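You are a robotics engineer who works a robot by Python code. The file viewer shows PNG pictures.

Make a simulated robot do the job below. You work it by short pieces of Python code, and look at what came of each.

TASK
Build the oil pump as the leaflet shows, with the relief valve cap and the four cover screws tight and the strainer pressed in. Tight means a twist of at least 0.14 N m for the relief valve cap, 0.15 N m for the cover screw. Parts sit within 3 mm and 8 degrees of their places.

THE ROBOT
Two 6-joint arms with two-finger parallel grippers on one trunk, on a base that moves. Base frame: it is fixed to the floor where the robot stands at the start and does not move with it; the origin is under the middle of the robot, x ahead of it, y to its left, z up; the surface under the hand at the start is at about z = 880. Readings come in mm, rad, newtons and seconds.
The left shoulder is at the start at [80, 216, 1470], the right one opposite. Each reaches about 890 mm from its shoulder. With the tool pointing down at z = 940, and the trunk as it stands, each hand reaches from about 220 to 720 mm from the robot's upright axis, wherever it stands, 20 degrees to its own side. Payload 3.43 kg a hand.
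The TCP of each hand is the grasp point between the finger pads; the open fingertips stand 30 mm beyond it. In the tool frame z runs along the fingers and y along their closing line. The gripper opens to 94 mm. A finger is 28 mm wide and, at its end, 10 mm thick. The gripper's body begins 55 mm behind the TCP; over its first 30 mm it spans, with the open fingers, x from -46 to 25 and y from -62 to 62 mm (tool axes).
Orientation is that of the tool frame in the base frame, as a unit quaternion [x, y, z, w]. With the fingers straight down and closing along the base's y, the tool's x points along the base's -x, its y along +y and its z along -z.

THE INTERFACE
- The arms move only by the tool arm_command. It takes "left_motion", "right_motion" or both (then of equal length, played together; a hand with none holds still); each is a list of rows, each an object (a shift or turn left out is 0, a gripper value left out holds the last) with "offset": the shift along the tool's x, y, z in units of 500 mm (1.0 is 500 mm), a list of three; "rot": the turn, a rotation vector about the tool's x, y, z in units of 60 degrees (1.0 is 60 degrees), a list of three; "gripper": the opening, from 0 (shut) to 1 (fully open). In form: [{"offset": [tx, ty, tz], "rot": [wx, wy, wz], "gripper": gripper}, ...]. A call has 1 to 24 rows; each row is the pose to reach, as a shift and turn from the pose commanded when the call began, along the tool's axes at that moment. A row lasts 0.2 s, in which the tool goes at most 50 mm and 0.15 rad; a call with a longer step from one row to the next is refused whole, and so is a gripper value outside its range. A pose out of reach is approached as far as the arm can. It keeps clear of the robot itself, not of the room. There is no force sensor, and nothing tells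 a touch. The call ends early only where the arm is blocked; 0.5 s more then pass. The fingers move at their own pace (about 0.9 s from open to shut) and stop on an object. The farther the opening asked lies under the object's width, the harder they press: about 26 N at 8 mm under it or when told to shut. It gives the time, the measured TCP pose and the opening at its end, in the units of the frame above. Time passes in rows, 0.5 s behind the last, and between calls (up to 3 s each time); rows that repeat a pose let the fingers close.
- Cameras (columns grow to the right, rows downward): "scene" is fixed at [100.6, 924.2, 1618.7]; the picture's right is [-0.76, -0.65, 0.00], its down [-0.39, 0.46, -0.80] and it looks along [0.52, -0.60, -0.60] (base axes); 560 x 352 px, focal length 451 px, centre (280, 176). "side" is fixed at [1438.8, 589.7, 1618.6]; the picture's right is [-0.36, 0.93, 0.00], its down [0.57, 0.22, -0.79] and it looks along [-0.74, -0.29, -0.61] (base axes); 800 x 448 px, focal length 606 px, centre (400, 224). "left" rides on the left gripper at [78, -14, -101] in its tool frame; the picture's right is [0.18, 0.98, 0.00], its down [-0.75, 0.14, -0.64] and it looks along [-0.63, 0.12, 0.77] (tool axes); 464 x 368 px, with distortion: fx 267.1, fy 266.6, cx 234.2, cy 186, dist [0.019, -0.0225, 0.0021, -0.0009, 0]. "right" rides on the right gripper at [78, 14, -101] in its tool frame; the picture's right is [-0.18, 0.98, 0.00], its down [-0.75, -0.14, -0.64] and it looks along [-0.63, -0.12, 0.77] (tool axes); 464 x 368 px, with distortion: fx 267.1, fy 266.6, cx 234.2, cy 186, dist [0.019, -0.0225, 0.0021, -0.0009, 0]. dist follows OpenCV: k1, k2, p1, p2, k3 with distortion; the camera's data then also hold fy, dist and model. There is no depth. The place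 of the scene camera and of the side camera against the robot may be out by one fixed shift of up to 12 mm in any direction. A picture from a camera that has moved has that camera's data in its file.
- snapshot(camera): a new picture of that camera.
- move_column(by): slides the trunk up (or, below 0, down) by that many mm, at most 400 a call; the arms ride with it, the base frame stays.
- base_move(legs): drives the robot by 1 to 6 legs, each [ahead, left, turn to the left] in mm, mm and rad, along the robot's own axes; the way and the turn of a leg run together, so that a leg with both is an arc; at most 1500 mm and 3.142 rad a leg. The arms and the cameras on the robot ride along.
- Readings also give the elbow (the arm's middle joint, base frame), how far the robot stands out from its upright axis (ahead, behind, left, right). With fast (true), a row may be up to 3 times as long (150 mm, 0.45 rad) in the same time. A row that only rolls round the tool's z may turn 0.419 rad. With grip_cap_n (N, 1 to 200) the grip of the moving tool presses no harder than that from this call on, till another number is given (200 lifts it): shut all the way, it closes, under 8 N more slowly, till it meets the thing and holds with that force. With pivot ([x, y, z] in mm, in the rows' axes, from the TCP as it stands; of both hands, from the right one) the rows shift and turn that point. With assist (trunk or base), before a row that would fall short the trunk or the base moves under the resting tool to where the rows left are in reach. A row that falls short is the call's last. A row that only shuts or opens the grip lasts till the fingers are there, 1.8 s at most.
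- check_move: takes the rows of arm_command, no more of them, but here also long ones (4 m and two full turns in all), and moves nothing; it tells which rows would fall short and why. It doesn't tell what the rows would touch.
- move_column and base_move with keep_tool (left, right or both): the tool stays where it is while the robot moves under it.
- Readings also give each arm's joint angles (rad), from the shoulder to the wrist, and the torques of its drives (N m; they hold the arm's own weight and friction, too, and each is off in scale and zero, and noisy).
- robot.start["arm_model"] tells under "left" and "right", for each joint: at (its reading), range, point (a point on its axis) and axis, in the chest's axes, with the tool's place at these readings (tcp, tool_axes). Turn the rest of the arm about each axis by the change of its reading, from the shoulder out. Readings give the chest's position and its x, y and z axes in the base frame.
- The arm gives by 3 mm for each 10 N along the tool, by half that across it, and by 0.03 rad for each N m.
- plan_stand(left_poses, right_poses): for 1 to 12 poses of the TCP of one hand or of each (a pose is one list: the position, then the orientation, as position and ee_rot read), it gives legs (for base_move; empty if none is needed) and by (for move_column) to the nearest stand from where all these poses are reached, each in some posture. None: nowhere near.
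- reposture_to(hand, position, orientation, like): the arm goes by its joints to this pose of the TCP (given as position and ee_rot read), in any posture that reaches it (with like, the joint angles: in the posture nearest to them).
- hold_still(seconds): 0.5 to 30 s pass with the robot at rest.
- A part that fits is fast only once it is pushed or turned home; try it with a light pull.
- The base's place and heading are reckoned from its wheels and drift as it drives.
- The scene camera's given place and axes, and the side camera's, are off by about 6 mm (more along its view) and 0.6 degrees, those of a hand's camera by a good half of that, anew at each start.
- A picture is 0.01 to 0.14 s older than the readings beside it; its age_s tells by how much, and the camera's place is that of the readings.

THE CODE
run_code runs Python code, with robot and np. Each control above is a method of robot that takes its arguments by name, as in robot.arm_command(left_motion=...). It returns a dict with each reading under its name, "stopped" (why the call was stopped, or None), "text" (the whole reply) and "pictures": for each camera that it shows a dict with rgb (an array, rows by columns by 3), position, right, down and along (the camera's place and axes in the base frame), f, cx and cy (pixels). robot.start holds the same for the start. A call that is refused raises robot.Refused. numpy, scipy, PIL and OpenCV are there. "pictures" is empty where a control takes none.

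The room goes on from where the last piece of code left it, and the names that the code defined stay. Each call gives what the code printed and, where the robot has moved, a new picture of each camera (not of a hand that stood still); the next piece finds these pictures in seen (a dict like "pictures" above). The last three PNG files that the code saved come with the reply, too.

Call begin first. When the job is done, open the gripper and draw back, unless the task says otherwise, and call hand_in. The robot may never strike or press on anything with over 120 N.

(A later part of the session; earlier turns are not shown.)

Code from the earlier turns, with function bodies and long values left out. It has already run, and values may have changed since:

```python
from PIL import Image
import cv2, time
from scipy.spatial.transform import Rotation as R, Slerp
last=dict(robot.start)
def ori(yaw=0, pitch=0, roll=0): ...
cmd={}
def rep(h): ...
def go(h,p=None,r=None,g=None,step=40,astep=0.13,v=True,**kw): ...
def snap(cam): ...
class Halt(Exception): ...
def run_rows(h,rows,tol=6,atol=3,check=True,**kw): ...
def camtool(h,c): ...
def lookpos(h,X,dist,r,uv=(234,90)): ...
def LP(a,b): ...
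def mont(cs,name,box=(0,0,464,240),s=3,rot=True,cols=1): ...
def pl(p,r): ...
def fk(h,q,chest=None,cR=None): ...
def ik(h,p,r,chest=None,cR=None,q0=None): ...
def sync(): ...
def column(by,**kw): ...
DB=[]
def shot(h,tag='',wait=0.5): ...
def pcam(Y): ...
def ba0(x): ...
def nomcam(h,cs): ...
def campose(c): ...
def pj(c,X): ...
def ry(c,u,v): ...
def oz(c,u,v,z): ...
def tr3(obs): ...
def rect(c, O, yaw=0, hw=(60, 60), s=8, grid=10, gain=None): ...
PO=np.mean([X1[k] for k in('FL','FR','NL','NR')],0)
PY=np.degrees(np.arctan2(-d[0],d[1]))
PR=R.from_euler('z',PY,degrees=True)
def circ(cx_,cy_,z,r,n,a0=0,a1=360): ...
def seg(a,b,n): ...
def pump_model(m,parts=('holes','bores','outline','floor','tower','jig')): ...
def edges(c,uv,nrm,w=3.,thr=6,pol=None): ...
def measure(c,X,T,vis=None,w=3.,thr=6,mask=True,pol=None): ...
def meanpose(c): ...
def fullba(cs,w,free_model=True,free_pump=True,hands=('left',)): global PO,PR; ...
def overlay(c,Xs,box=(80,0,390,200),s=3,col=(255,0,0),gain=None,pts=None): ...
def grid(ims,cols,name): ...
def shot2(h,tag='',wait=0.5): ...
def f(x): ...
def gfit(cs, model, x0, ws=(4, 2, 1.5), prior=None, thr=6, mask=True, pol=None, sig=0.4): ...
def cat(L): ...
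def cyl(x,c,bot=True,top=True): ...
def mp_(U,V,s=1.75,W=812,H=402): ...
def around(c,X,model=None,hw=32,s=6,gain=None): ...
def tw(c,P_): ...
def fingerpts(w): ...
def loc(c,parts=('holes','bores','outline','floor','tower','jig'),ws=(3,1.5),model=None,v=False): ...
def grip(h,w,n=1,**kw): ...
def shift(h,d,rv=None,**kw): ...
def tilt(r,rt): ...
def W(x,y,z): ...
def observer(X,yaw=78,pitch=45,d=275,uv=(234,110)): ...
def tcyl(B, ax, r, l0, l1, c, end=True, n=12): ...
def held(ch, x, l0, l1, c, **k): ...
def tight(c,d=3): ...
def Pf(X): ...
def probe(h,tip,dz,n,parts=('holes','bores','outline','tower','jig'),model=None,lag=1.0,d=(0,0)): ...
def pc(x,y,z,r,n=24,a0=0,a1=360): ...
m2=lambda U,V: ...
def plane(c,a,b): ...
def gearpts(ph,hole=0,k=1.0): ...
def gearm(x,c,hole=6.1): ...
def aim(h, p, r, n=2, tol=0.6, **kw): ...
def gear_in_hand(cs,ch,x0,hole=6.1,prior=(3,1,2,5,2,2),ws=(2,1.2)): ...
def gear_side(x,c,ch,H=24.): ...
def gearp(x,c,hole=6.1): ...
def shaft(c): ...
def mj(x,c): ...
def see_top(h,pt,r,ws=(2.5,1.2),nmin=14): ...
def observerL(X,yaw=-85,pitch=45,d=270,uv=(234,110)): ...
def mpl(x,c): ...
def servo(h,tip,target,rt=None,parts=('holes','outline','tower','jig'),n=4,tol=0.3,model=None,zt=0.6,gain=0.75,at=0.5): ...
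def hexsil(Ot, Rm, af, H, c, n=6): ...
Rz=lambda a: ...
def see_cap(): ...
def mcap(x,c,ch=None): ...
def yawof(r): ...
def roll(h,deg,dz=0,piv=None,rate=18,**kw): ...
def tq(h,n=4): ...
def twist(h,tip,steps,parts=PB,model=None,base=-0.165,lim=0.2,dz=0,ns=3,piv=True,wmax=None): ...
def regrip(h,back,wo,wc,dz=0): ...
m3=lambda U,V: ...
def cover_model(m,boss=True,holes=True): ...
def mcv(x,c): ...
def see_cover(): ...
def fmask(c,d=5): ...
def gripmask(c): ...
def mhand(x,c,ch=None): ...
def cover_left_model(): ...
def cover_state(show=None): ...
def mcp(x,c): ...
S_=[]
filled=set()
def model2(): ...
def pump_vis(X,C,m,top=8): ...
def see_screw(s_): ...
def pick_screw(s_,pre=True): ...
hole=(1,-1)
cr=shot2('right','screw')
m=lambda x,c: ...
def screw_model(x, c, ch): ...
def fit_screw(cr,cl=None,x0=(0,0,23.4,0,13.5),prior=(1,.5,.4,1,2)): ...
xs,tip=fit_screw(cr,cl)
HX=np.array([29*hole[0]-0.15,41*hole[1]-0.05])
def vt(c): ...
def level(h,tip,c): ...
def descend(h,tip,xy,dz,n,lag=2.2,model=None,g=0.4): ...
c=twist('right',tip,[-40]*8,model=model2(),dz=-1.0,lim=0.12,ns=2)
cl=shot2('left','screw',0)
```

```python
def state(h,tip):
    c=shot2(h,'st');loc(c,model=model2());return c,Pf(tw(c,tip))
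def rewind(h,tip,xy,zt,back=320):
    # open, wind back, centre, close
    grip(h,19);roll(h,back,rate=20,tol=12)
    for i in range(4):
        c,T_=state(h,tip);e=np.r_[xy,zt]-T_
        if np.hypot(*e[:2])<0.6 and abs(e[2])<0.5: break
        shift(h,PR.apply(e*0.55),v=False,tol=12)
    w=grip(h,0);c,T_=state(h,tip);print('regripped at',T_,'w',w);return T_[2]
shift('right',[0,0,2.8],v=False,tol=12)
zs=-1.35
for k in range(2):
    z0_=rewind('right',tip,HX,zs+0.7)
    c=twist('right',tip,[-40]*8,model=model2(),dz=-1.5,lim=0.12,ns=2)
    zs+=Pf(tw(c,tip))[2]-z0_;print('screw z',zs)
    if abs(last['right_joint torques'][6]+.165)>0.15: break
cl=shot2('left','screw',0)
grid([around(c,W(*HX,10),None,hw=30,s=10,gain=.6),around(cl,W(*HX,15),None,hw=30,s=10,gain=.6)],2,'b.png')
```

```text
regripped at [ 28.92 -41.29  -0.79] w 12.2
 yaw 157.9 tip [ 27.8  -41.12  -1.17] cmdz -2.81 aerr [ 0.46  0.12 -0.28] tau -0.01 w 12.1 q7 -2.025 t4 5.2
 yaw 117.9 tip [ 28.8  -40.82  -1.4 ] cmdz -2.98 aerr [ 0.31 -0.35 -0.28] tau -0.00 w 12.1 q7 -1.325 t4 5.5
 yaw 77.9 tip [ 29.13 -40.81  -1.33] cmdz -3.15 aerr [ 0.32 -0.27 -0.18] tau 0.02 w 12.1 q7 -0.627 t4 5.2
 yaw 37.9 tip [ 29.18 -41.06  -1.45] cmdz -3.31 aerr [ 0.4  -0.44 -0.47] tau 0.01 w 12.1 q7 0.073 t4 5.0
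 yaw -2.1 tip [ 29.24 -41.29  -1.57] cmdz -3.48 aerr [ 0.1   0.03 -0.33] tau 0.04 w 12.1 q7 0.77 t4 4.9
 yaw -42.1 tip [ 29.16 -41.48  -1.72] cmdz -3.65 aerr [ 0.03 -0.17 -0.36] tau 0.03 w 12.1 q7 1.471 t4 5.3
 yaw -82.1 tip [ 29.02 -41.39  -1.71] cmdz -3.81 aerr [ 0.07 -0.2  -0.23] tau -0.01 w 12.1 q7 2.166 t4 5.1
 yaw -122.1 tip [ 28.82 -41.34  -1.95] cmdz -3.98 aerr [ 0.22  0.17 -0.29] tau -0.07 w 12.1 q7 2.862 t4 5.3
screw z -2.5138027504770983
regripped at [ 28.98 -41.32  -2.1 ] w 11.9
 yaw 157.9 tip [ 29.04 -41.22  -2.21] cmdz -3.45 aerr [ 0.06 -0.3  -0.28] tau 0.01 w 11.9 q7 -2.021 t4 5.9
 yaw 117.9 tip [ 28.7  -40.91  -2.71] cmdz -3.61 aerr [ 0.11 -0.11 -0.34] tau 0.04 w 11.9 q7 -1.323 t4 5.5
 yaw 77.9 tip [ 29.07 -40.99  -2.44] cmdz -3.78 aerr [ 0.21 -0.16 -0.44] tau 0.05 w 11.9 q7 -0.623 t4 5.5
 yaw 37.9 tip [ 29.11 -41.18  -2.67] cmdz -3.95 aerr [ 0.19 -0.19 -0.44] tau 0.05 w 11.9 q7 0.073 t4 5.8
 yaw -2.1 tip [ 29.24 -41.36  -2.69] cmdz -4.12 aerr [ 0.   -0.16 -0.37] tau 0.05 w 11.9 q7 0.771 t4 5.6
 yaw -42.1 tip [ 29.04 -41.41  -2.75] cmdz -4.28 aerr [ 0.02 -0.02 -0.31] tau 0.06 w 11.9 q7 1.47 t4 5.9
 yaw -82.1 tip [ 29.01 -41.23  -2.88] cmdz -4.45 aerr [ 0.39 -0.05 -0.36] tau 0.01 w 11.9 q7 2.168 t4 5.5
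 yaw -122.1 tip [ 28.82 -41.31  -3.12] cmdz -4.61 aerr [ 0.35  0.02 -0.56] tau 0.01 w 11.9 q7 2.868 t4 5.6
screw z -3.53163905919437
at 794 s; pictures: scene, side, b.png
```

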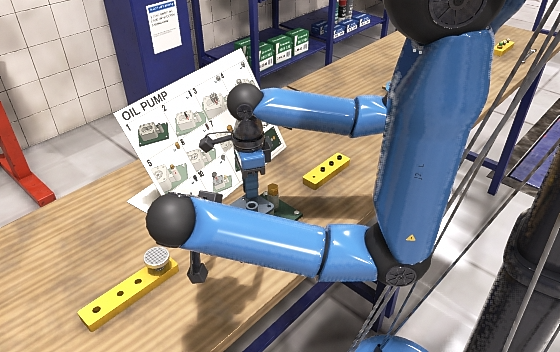

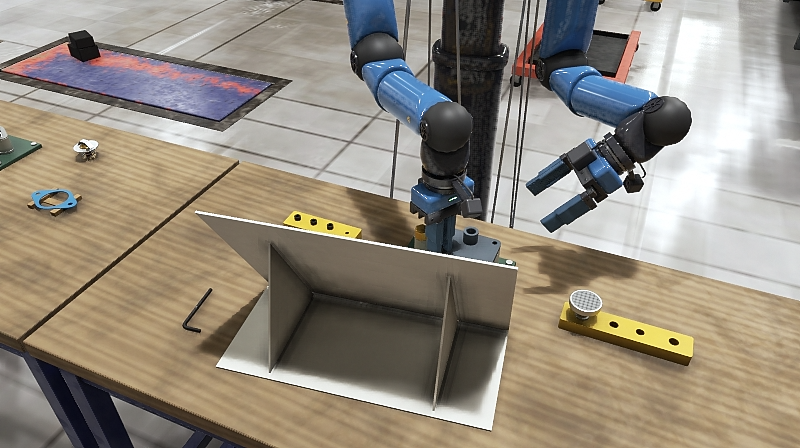

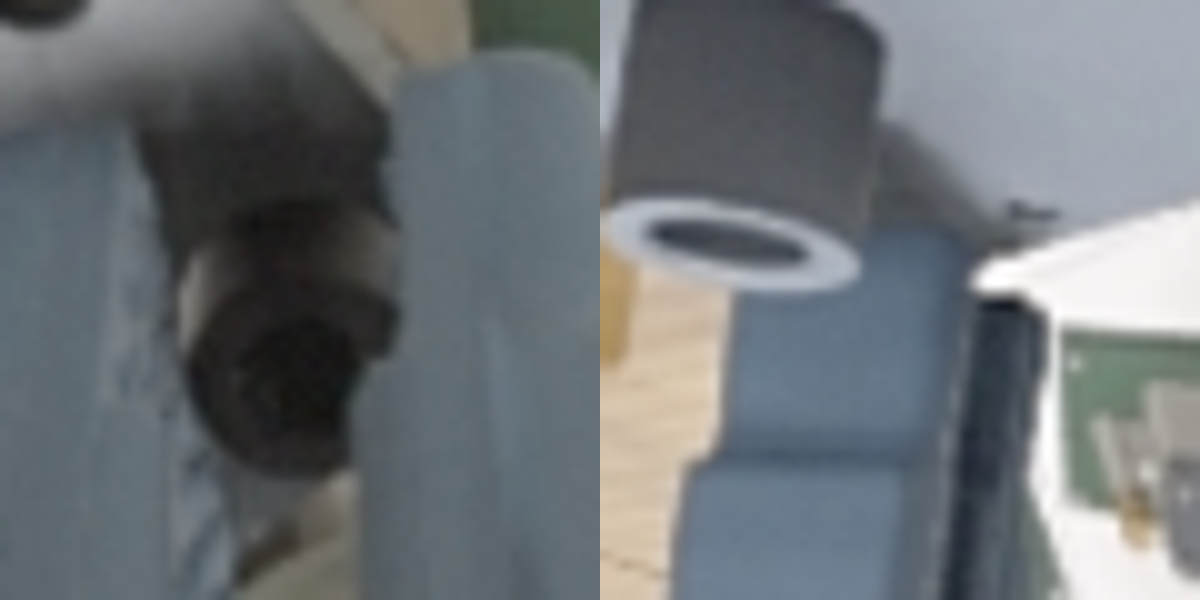

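```python
def twist(h,tip,steps,model=None,base=-0.165,lim=0.2,dz=0,ns=2,wmax=None,v=True):
    out=[];hit=False
    for d in steps:
        roll(h,d,dz=dz*abs(d)/360,piv=np.r_[tip[:2],0],rate=min(12,abs(d)),tol=12,atol=4)
        t=tq(h,ns)[:,6]
        if t.mean()-base>0.075: t=np.r_[t,tq(h,6)[:,6]]
        c=shot2(h,'twist',0);loc(c,model=model2());T_=Pf(tw(c,tip));tau=t.mean()-base
        out.append('%.0f:z%.2f,%.2f'%(yawof(cmd[h][1]),T_[2],tau))
        if abs(tau)>lim or (wmax and c['w']>wmax): hit=True;break
    print('  '.join(out));print(' end',T_,'aerr',tilt(c['fr'],cmd[h][1]),'w',c['w'],'t4',last[h+'_joint torques'][3])
    return c,hit,tau
tot=960
for k in range(2):
    z0_=rewind('right',tip,HX,zs+0.8);y0=yawof(cmd['right'][1])
    c,hit,tau=twist('right',tip,[-20]*16,dz=-1.25,lim=0.11)
    zs+=Pf(tw(c,tip))[2]-z0_;tot+=(y0-yawof(cmd['right'][1]))%360;print('screw z',zs,'total',tot)
    if hit: break
cl=shot2('left','screw',0)
grid([around(c,W(*HX,10),None,hw=30,s=10,gain=.6),around(cl,W(*HX,15),None,hw=30,s=10,gain=.6)],2,'b.png')
```

```text
regripped at [ 29.27 -41.26  -3.41] w 11.6
178:z-3.44,0.01  158:z-3.66,0.02  138:z-3.99,-0.04  118:z-3.91,0.05  98:z-3.95,-0.03  78:z-3.69,-0.01  58:z-3.93,0.01  38:z-3.88,0.03  18:z-3.88,-0.02  -2:z-3.87,0.01  -22:z-4.14,0.07  -42:z-4.10,0.01  -62:z-3.96,-0.01  -82:z-4.19,-0.00  -102:z-4.24,0.01  -122:z-4.47,0.03
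 end [ 28.92 -41.09  -4.47] aerr [ 0.47  0.18 -0.22] w 11.6 t4 5.22
screw z -4.590747273560877 total 1280.0003977138774
regripped at [ 28.64 -41.37  -4.04] w 11.5
178:z-3.99,-0.01  158:z-4.22,-0.06  138:z-4.74,-0.02  118:z-4.47,0.03  98:z-4.59,-0.02  78:z-4.37,0.01  58:z-4.44,0.01  38:z-4.27,0.02  18:z-4.10,0.01  -2:z-4.14,0.05  -22:z-4.05,0.07  -42:z-3.85,0.03  -62:z-3.93,0.00  -82:z-4.43,0.05  -102:z-4.55,-0.01  -122:z-4.59,0.06
 end [ 29.13 -40.98  -4.59] aerr [ 0.6   0.05 -0.03] w 11.9 t4 5.41
screw z -5.147290536836625 total 1600.0007954277548
at 873 s; pictures: scene, side, b.png
```

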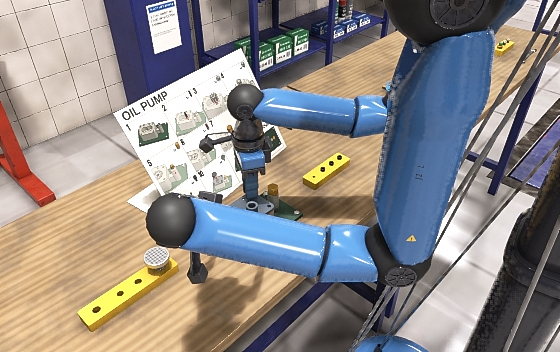

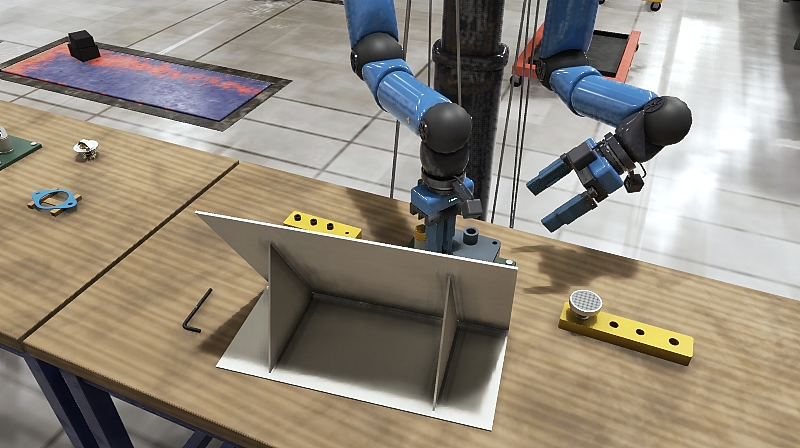

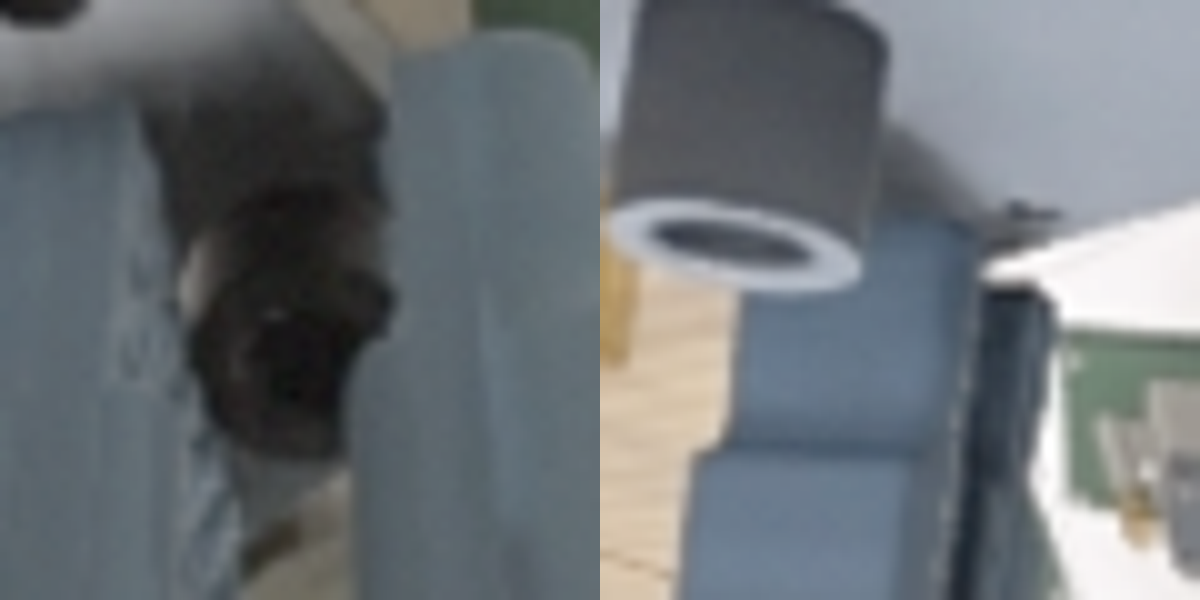

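```python
tw_=[d for d in DB if d['tag']=='twist'][-32:]
ims=[]
for k in tw_[::2]:
    im=rect(k,W(*HX,16),PY,(10,10),19,0);im=np.clip(255*(im/255.*3.0)**.8,0,255).astype(np.uint8);cv2.putText(im,'%.0f'%yawof(k['fr']),(5,25),0,.8,(255,0,0),2);ims.append(im)
grid(ims,4,'a.png')
grip('right',22);shift('right',[0,0,25],step=10,v=False);go('right',W(45,-41,70),ori(-2.1),g=60/94,v=False)
c=shot2('right','sc');loc(c,model=model2());cl=shot2('left','sc',0);loc(cl,model=model2())
x,n,e=gfit([c,cl],lambda x,k:cyl([*W(x[0],x[1],0)[:2],6.3,PO[2]+x[2],PO[2]+x[2]-7.5],k),[29,-41,15.6],ws=(1.5,1));print(x,n,e)
grid([around(k,W(*HX,12),pc(x[0],x[1],x[2],6.3)[0],hw=20,s=16,gain=.5) for k in (c,cl)],2,'b.png')
```

```text
[ 28.85 -41.09  15.77] 83 0.14435182345377348
at 879 s; pictures: scene, right, side, a.png, b.png
```

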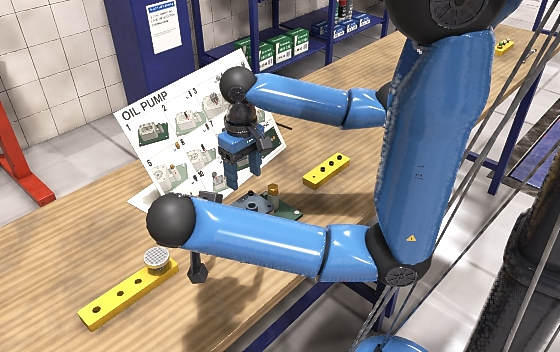

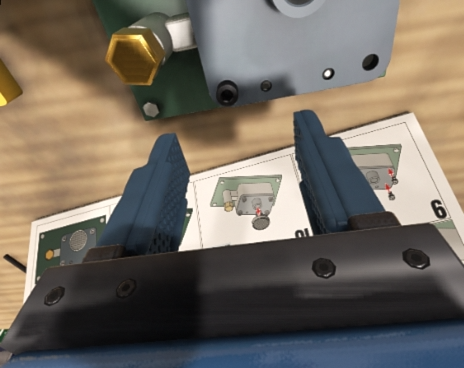

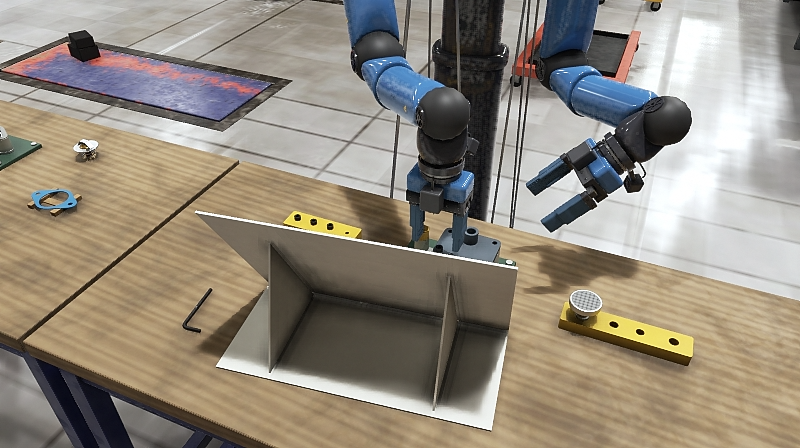

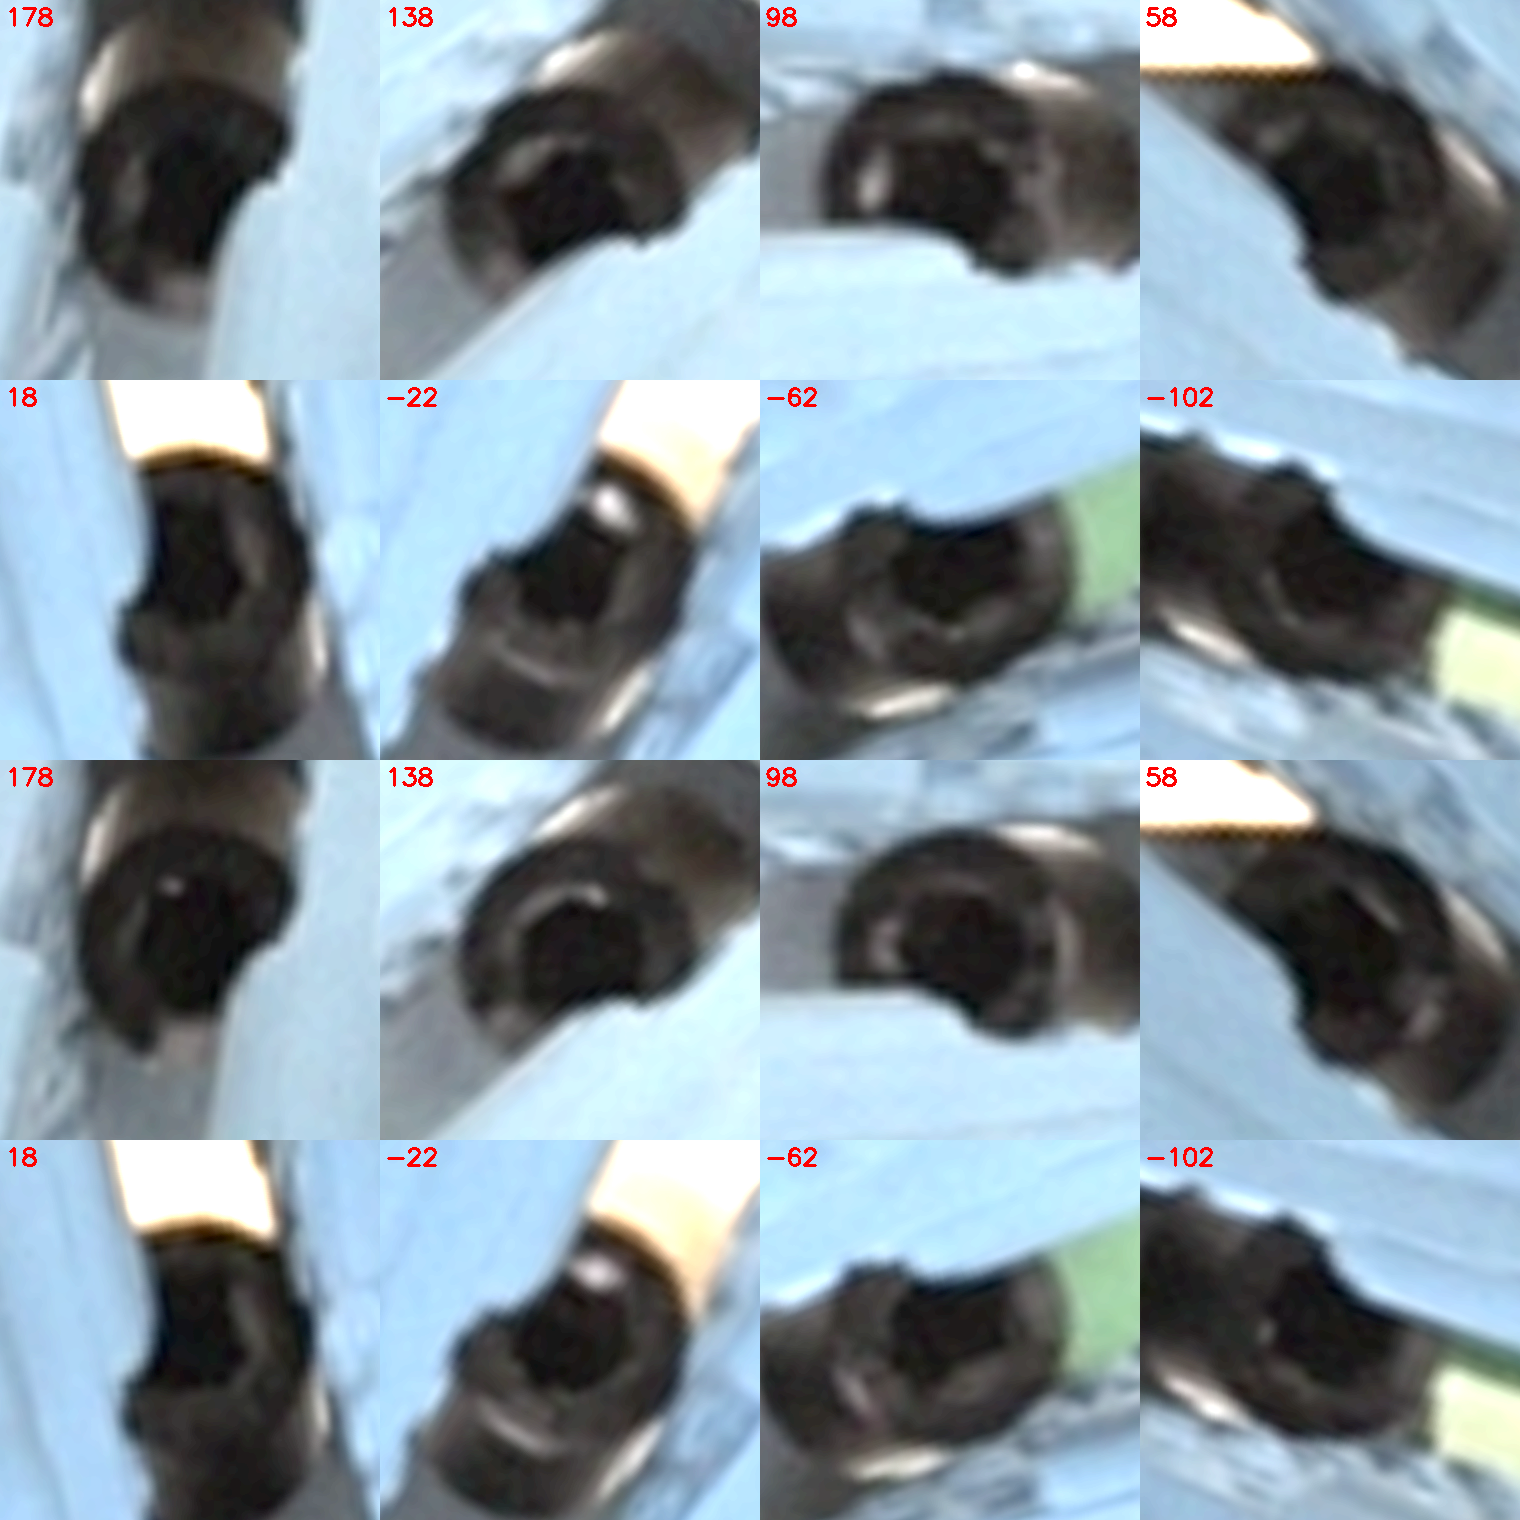

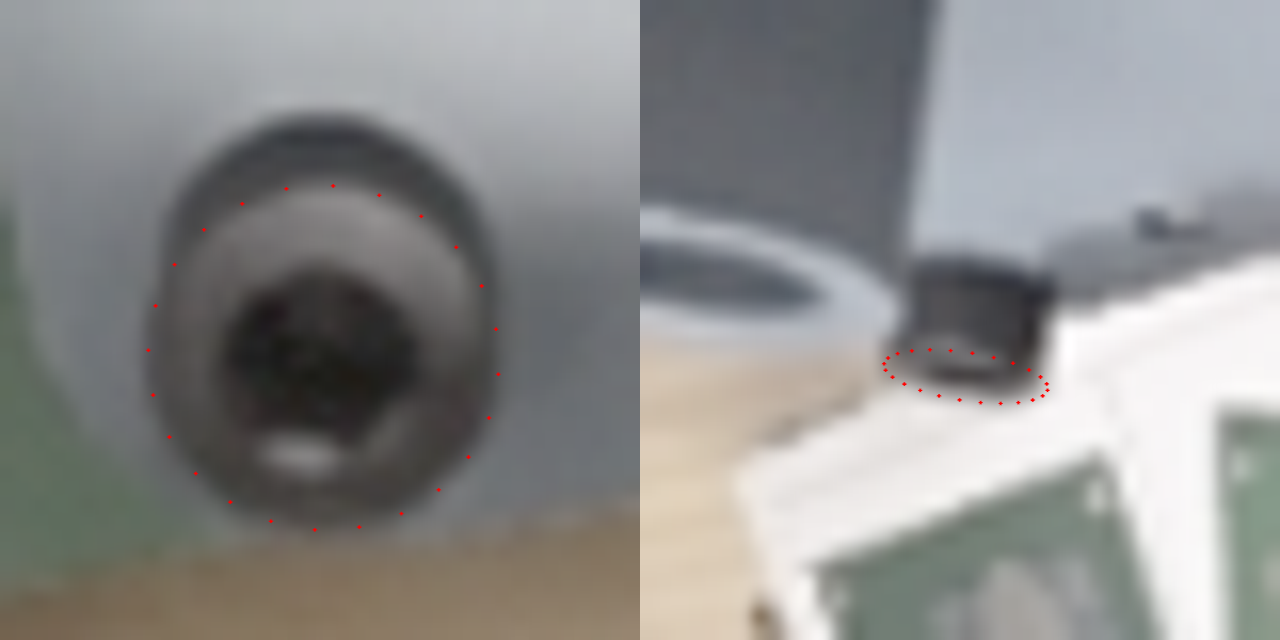

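```python
filled.add((1,-1))
go('left',[640,700,1040],ori(-20,15),v=False)
def start_screw(s_,hole):
    go('right',[640,220,1030],ori(-2),g=24/94,v=False)
    c,c1,t=pick_screw(s_)
    if not 10.5<last['right_width']<13: raise Halt('no screw')
    go('right',[630,250,1030],ori(-2.1),v=False)
    cr=shot2('right','screw');xs,tip=fit_screw(cr,None,(t[0],0,t[2]-0.5,0,13.16),prior=(1,.5,.3,1,.01));print('tip',tip)
    im=around(cr,tw(cr,[0,0,38]),screw_model(xs,cr,cr)[0],hw=30,s=9,gain=.6)
    HX=np.array([29*hole[0]-0.15,41*hole[1]-0.05])
    go('right',W(*HX,92),ori(-2.1),v=False)
    q7=last['right_joint angles'][6];roll('right',np.degrees(q7+2.74),rate=20)
    c=servo('right',tip,[*HX,20],None,model=model2(),n=1,zt=2);level('right',tip,c)
    c=servo('right',tip,[*HX,10.5],None,model=model2(),n=6,tol=0.4,gain=0.5,zt=1.2);print('tilt',vt(c))
    c=descend('right',tip,HX,-1.5,11,model=model2())
    grid([im,overlay(c,PO+PR.apply(model2()[0]),(0,0,464,230),2.3)],2,'a.png')
    return c,tip,HX
c,tip,HX=start_screw(S_[2],(-1,1))
```

```text
head top in tool [ 1.01 -0.73 38.95] world [635.18 132.77] 42 0.1 tool z 948.96
head top in tool [-0.86  0.22 26.08] world [635.18 133.37] 40 0.15 tool z 936.08
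head top in tool [-0.02  0.49 23.88] world [635.15 132.94] 39 0.15 tool z 933.87
16.6 11.5
screw in hand [ 0.15 -0.15 23.43 -0.29 13.16] 33 0.21
tip [ 0.04 -0.15 44.59]
 tip [-25.91  43.27  48.28] tilt [-0. -0. -0.]
 tip [-30.16  42.11  19.12] tilt [-0. -0. -0.]
 tip [-30.12  42.19  19.22] tilt [-0. -0. -0.]
 tip [-29.62  41.01  11.19] tilt [-0. -0. -0.]
 tip [-29.61  41.01  11.23] tilt [-0. -0. -0.]
 tip [-28.69  40.41  10.88] tilt [-0. -0. -0.]
 tip [-28.87  40.92  10.19] tilt [-0. -0. -0.]
tilt [ 0.27 -0.08  0.  ]
 tip [-28.67  41.11   8.87] lag 0.18 tilt [ 0.26 -0.06] w 11.5 t4 5.49
 tip [-29.3   40.51   7.42] lag 0.23 tilt [ 0.25 -0.08] w 11.5 t4 5.57
 tip [-29.07  40.62   6.14] lag 0.45 tilt [ 0.27 -0.1 ] w 11.5 t4 5.44
 tip [-28.89  40.79   4.85] lag 0.66 tilt [ 0.27 -0.08] w 11.5 t4 4.9
 tip [-29.67  41.37   2.73] lag 0.04 tilt [ 0.25 -0.11] w 11.5 t4 6.3
 tip [-28.94  40.8    1.45] lag 0.26 tilt [ 0.3 -0.1] w 11.5 t4 5.47
 tip [-29.14  41.05   0.43] lag 0.74 tilt [ 0.23 -0.11] w 10.9 t4 5.23
 tip [-29.17  41.06   0.43] lag 2.25 tilt [ 0.23 -0.18] w 10.9 t4 4.18
at 912 s; pictures: scene, right, left, side
```

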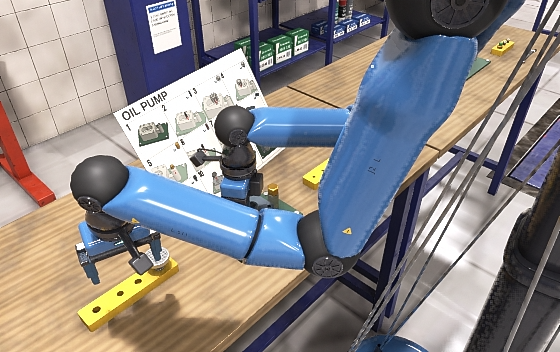

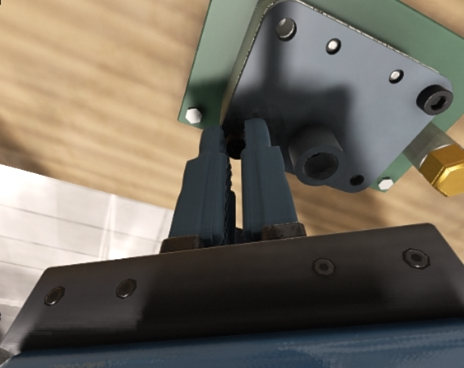

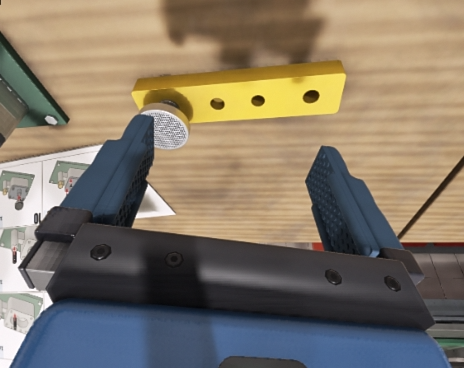

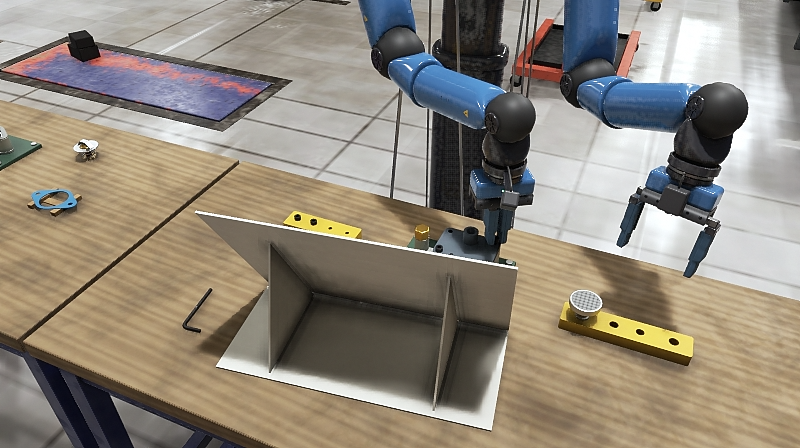

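```python
def run_down(tip,HX,hole):
    c,T0=state('right',tip)
    c,hit,tau=twist('right',tip,[-40]*8,dz=-1.0,lim=0.12);z1=Pf(tw(c,tip))[2]
    if hit or z1>T0[2]-0.6: raise Halt('thread not taken')
    zs=z1;shift('right',[0,0,2.0],v=False,tol=12);dzt=tip[2]-43.77
    for k in range(4):
        z0_=rewind('right',tip,HX,max(zs+0.6,-3.9-dzt))
        c,hit,tau=twist('right',tip,[-80]*4,dz=-1.25 if k<3 else -0.6,lim=0.12)
        zs-=1.11
        if hit: break
    grip('right',22);shift('right',[0,0,32],step=10,v=False);filled.add(hole)
    roll('right',-yawof(cmd['right'][1])-2.1 if yawof(cmd['right'][1])<0 else 0.1,rate=20)
    go('right',W(HX[0]+5,HX[1],78),ori(-2.1),g=50/94,v=False)
    c=shot2('right','sc');loc(c,model=model2())
    x,n,e=gfit([c],lambda x,k:cyl([*W(HX[0]+.1,HX[1],0)[:2],6.3,PO[2]+x[0],PO[2]+x[0]-7.5],k),[15.8],ws=(2,1));print('head top z',x,n,e)
    Image.fromarray(overlay(c,pc(*HX,15.8,6.3)[0],(60,0,410,220),3.2,gain=.7)).save('a.png')
run_down(tip,HX,(-1,1))
```

```text
170:z0.61,0.01  130:z0.77,0.06  90:z0.31,-0.02  50:z0.45,0.02  10:z0.21,-0.01  -30:z-0.41,0.04  -70:z-0.54,-0.02  -110:z0.05,0.01
 end [-28.96  41.39   0.05] aerr [ 0.39 -0.29 -0.26] w 10.9 t4 4.64
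Traceback (most recent call last):
  File "code92", line 18, in <module>
    run_down(tip,HX,(-1,1))
    ~~~~~~~~^^^^^^^^^^^^^^^
  File "code92", line 5, in run_down
    if hit or z1>T0[2]-0.6: raise Halt('thread not taken')
                            ^^^^^^^^^^^^^^^^^^^^^^^^^^^^^^
Halt: thread not taken
at 932 s; pictures: scene, right, side
```

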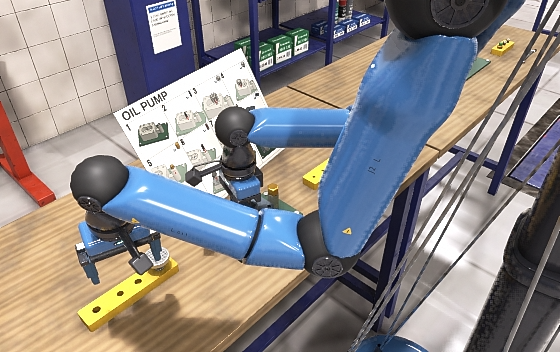

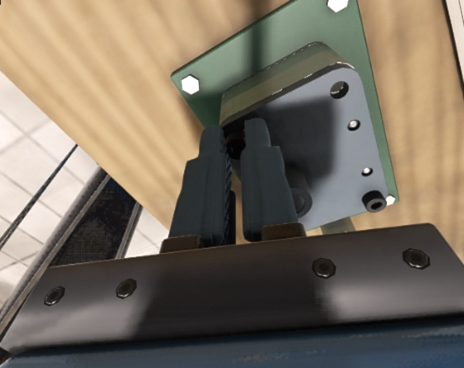

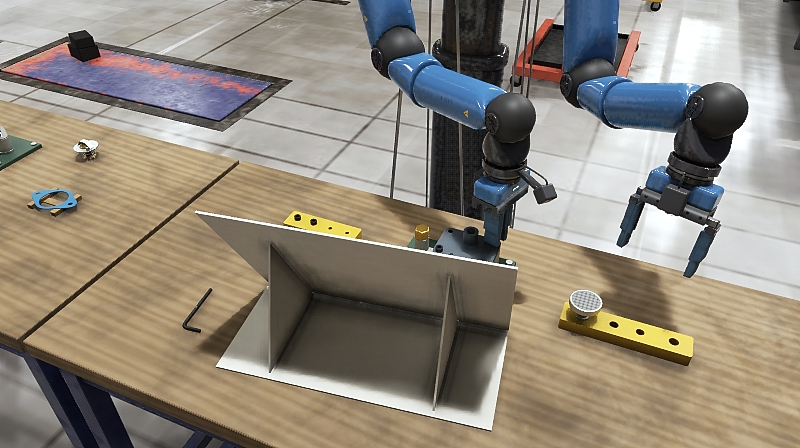

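```python
def pulltest(tip):
    c,Ta=state('right',tip);shift('right',[0,0,4.2],v=False,tol=12);c,Tb=state('right',tip);t4=tq('right',3)[:,3].mean()
    print('pull: rose %.2f, t4 %.2f'%(Tb[2]-Ta[2],t4));shift('right',[0,0,-2.2],v=False,tol=12);return Tb[2]-Ta[2]<0.6
print(pulltest(tip))
```

```text
pull: rose 0.08, t4 6.78
True
at 936 s; pictures: scene, side
```

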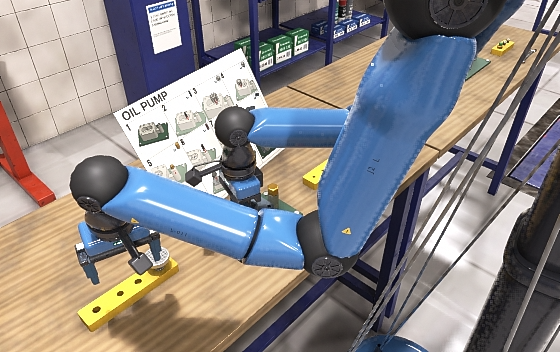

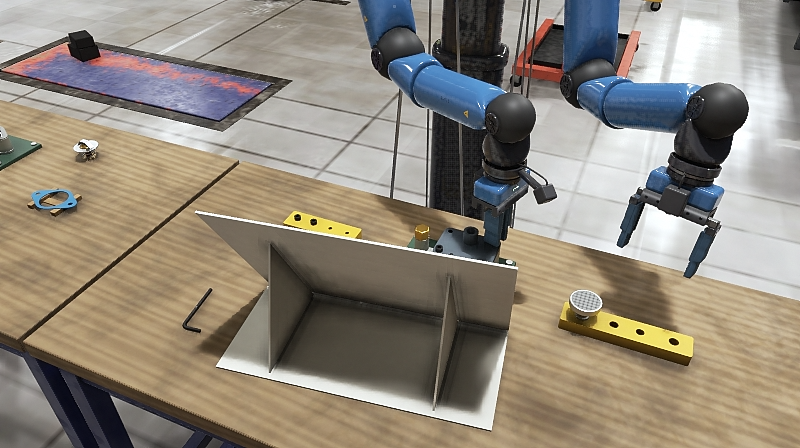

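```python
def run_down(tip,HX,hole,first=True):
    if first:
        c,hit,tau=twist('right',tip,[-40]*8,dz=-1.0,lim=0.12)
        if hit or not pulltest(tip): raise Halt('thread not taken')
    tip=np.array([0,-0.1,43.77]);zs=-1.2
    for k in range(4):
        z0_=rewind('right',tip,HX,max(zs+0.5,-3.9))
        c,hit,tau=twist('right',tip,[-80]*4,dz=-1.25 if k<3 else -0.6,lim=0.12)
        zs-=1.11
        if hit: break
    grip('right',22);shift('right',[0,0,32],step=10,v=False);filled.add(hole)
    q7=last['right_joint angles'][6];roll('right',np.degrees(q7-0.85),rate=20)
    go('right',W(HX[0]+5,HX[1],78),ori(-2.1),g=50/94,v=False)
    c=shot2('right','sc');loc(c,model=model2())
    x,n,e=gfit([c],lambda x,k:cyl([*W(HX[0]+.1,HX[1],0)[:2],6.3,PO[2]+x[0],PO[2]+x[0]-7.5],k),[15.8],ws=(2,1));print('head top z',x,n,e)
    Image.fromarray(overlay(c,pc(*HX,15.8,6.3)[0],(60,0,410,220),3.2,gain=.7)).save('b.png')
run_down(tip,HX,(-1,1),first=False)
```

```text
regripped at [-29.12  41.03  -1.3 ] w 12.2
130:z-1.09,-0.04  50:z-1.28,0.01  -30:z-2.17,-0.01  -110:z-1.45,-0.01
 end [-28.99  41.5   -1.45] aerr [ 0.7   0.05 -0.23] w 11.7 t4 6.17
regripped at [-28.64  41.31  -1.78] w 12.3
130:z-1.61,-0.03  50:z-1.90,0.03  -30:z-2.99,-0.01  -110:z-2.40,-0.03
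 end [-28.86  41.85  -2.4 ] aerr [ 0.34 -0.11 -0.07] w 12.3 t4 5.31
regripped at [-29.19  41.01  -2.57] w 11.4
130:z-2.40,-0.05  50:z-2.61,0.00  -30:z-3.85,-0.02  -110:z-3.33,-0.03
 end [-29.04  41.1   -3.33] aerr [ 0.4   0.05 -0.03] w 11.4 t4 6.03
regripped at [-30.2   40.36  -4.58] w 11.9
130:z-4.15,0.01  50:z-4.25,0.03  -30:z-3.69,-0.02  -110:z-2.10,-0.01
 end [-29.02  41.45  -2.1 ] aerr [ 0.42  0.05 -0.1 ] w 11.3 t4 5.48
head top z [14.49] 21 0.39114938609342687
at 1022 s; pictures: scene, right, side, b.png
```

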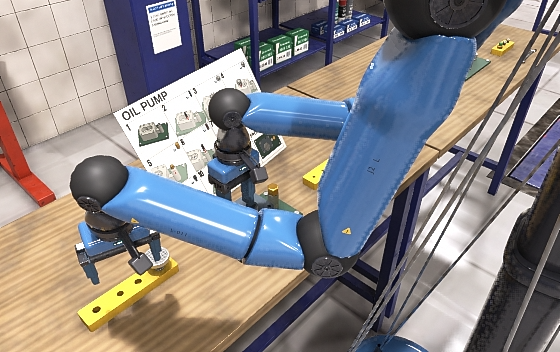

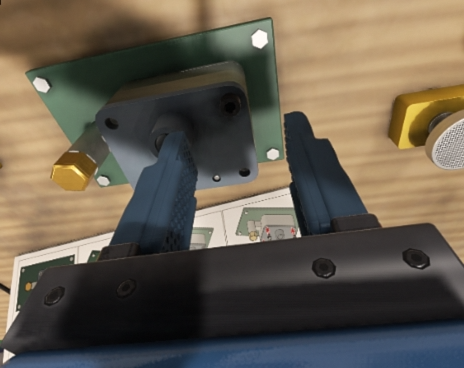

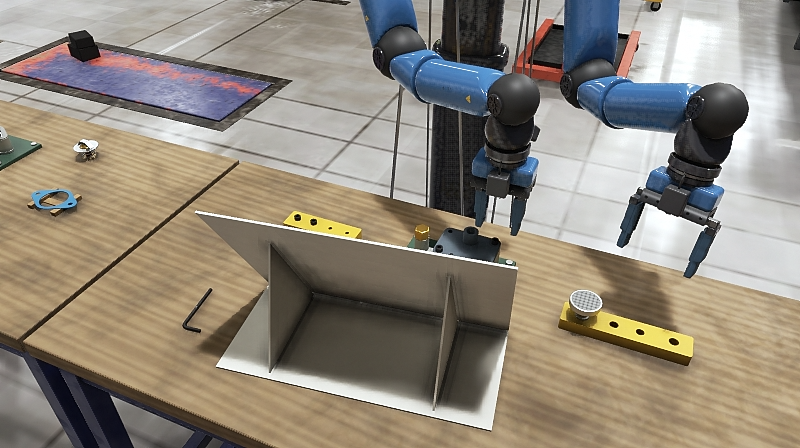

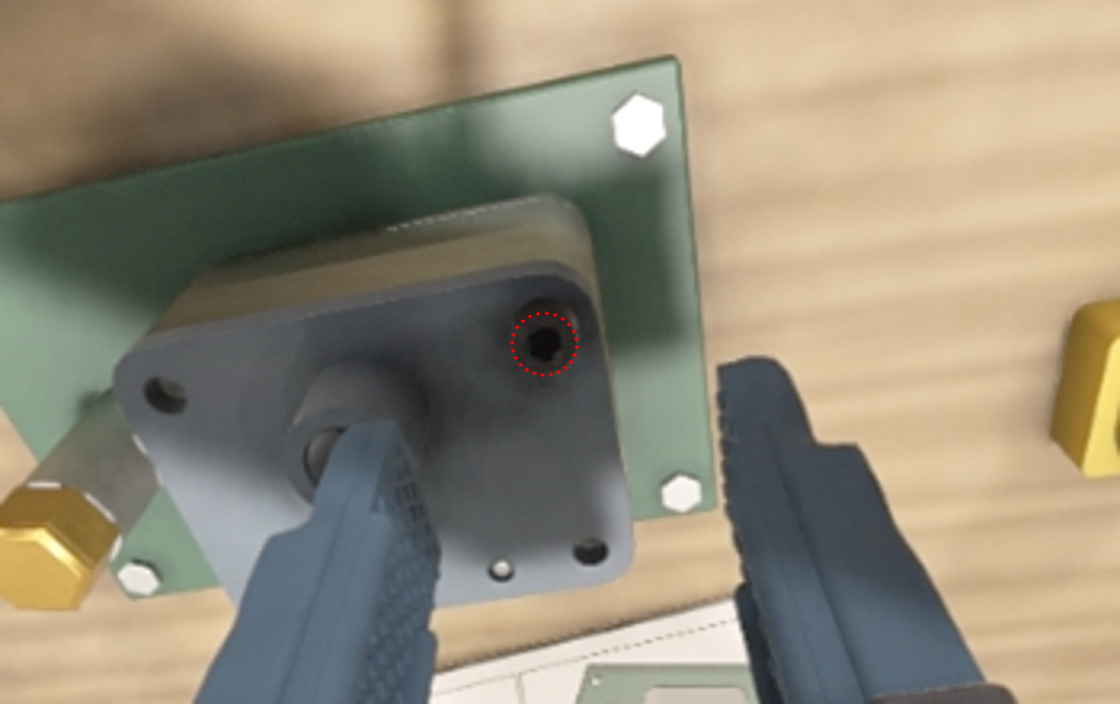

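```python
import inspect
c,tip,HX=start_screw(S_[1],(1,1))
```

```text
head top in tool [ 0.84 -0.56 39.02] world [634.51  96.39] 42 0.15 tool z 949.03
head top in tool [-0.57 -0.27 26.59] world [633.71  96.65] 41 0.25 tool z 936.59
head top in tool [ 0.26  0.44 24.37] world [633.66  97.01] 41 0.28 tool z 934.36
head top in tool [ 0.15 -0.26 23.37] world [634.1   97.04] 39 0.32 tool z 933.37
17.2 11.5
screw in hand [ 0.38  0.09 22.84 -0.2  13.16] 34 0.12
tip [ 0.31  0.09 44.  ]
 tip [31.55 42.8  48.14] tilt [-0. -0. -0.]
 tip [27.64 41.47 21.66] tilt [-0. -0. -0.]
 tip [29.39 43.21 22.77] tilt [-0. -0. -0.]
 tip [28.27 40.44  9.38] tilt [-0. -0. -0.]
 tip [28.26 40.47  9.42] tilt [-0. -0. -0.]
 tip [26.98 40.64  9.93] tilt [-0. -0. -0.]
 tip [29.37 40.93 10.25] tilt [-0. -0. -0.]
 tip [29.35 40.92 10.21] tilt [-0. -0. -0.]
 tip [29.35 40.92 10.23] tilt [-0. -0. -0.]
tilt [ 0.09 -0.25  0.  ]
 tip [29.05 42.36 10.37] lag 1.63 tilt [ 0.11 -0.29] w 11.5 t4 5.69
 tip [29.68 40.47  7.44] lag 0.20 tilt [ 0.17 -0.35] w 11.5 t4 5.43
 tip [30.55 41.66  6.97] lag 1.22 tilt [ 0.21 -0.36] w 11.5 t4 6.02
 tip [29.39 40.13  4.34] lag 0.10 tilt [ 0.15 -0.39] w 11.5 t4 5.35
 tip [29.   41.06  3.12] lag 0.37 tilt [ 0.16 -0.41] w 11.5 t4 5.19
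 tip [29.21 41.09  1.68] lag 0.43 tilt [ 0.16 -0.39] w 11.5 t4 5.49
 tip [29.47 40.68  0.01] lag 0.26 tilt [ 0.07 -0.41] w 11.5 t4 5.83
 tip [28.01 41.85  0.85] lag 2.60 tilt [ 0.09 -0.42] w 11.5 t4 4.89
at 1058 s; pictures: scene, right, side
```

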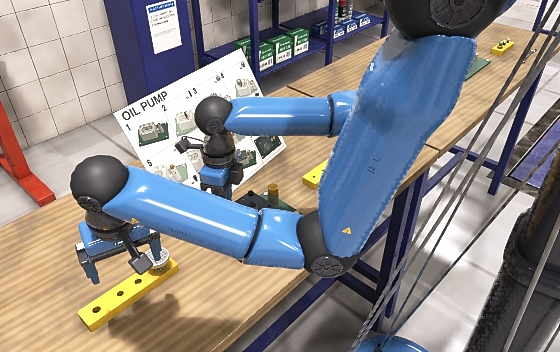

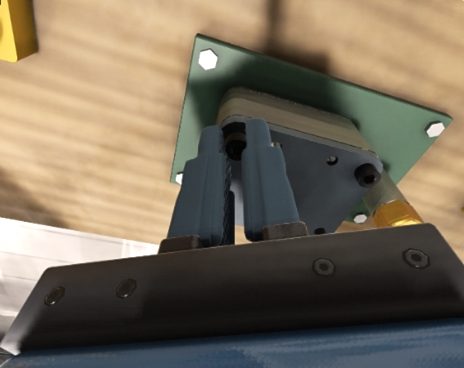

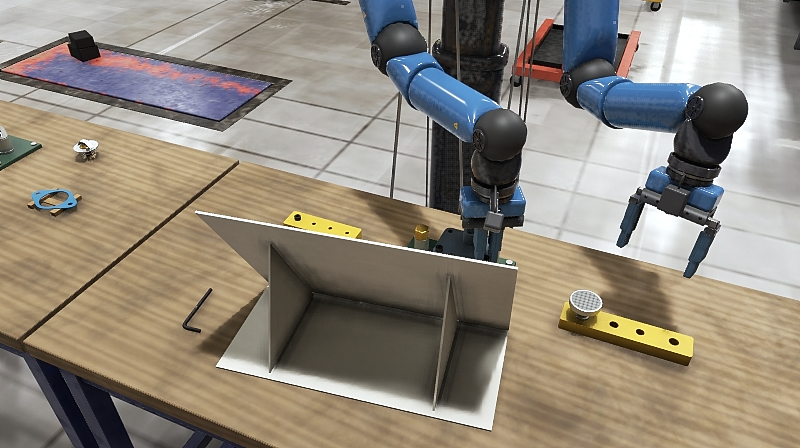

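```python
for i in range(3):
    c,T_=state('right',tip);print(T_,Pf(c['mp']+c['mr'].apply(tip)),Pf(cmd['right'][0]+cmd['right'][1].apply(tip)),last['right_joint torques'])
Image.fromarray(overlay(c,PO+PR.apply(model2()[0]),(150,20,464,260),3.2,gain=.7)).save('c.png')
```

```text
[28.02 41.64  1.19] [28.47 41.29  0.35] [25.68 38.1  -2.15] [-1.99, 15.57, -0.36, 4.65, 0.86, -0.15, -0.09]
[28.02 41.63  1.17] [28.47 41.32  0.35] [25.68 38.1  -2.15] [-2.46, 15.93, -0.22, 4.94, 1.04, -0.18, -0.19]
[27.79 40.55  0.03] [28.5  41.25  0.35] [25.68 38.1  -2.15] [-1.87, 16.19, 0.05, 4.86, 1.03, -0.15, -0.24]
at 1059 s; pictures: scene, side, c.png
```

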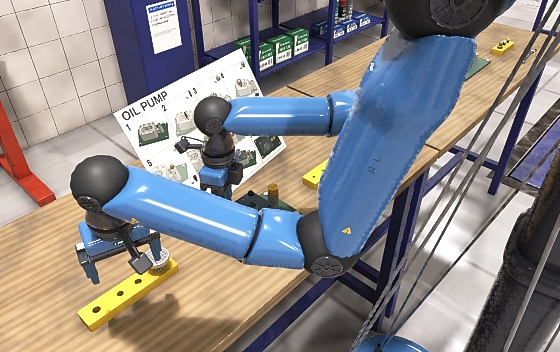

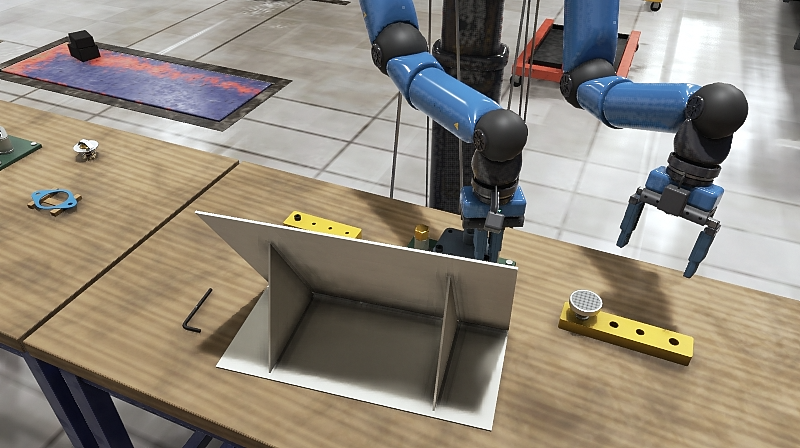

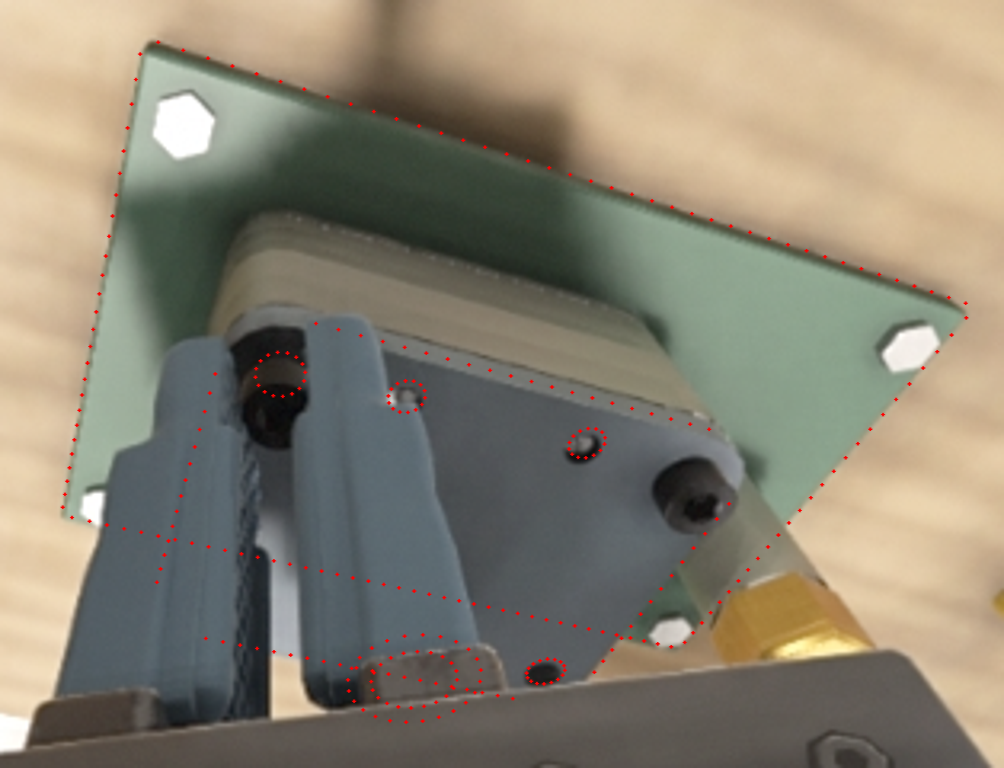

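```python
run_down(tip,HX,(1,1))
```

```text
165:z0.19,-0.01  125:z-0.01,0.05  85:z-0.40,0.02  45:z-0.30,0.06  5:z-0.46,0.01  -35:z-1.26,0.05  -75:z-0.32,0.02  -115:z-1.74,0.07
 end [28.89 39.87 -1.74] aerr [ 0.16  0.07 -0.49] w 11.5 t4 4.91
pull: rose 0.15, t4 7.64
regripped at [26.54 40.26 -1.41] w 12.2
125:z-1.47,0.06  45:z-1.35,-0.00  -35:z-2.66,0.02  -115:z-3.24,-0.00
 end [28.23 38.86 -3.24] aerr [ 0.15  0.08 -0.21] w 11.9 t4 5.53
regripped at [26.5  40.17 -2.54] w 12.4
125:z-2.42,0.06  45:z-2.28,0.05  -35:z-3.56,0.00  -115:z-3.96,0.01
 end [28.18 38.84 -3.96] aerr [ 0.06 -0.02  0.1 ] w 12.3 t4 5.45
regripped at [27.67 40.04 -4.28] w 11.7
125:z-4.32,0.01  45:z-4.69,0.00  -35:z-5.62,-0.02  -115:z-5.91,-0.00
 end [28.02 38.37 -5.91] aerr [ 0.11 -0.06 -0.07] w 11.7 t4 5.6
regripped at [27.65 41.89 -3.24] w 11.9
125:z-4.02,-0.02  45:z-4.17,0.00  -35:z-3.78,-0.02  -115:z-4.66,-0.04
 end [28.53 41.44 -4.66] aerr [ 0.18  0.24 -0.03] w 11.4 t4 6.12
head top z [15.5] 29 0.25599091843331334
at 1167 s; pictures: scene, right, side, b.png
```

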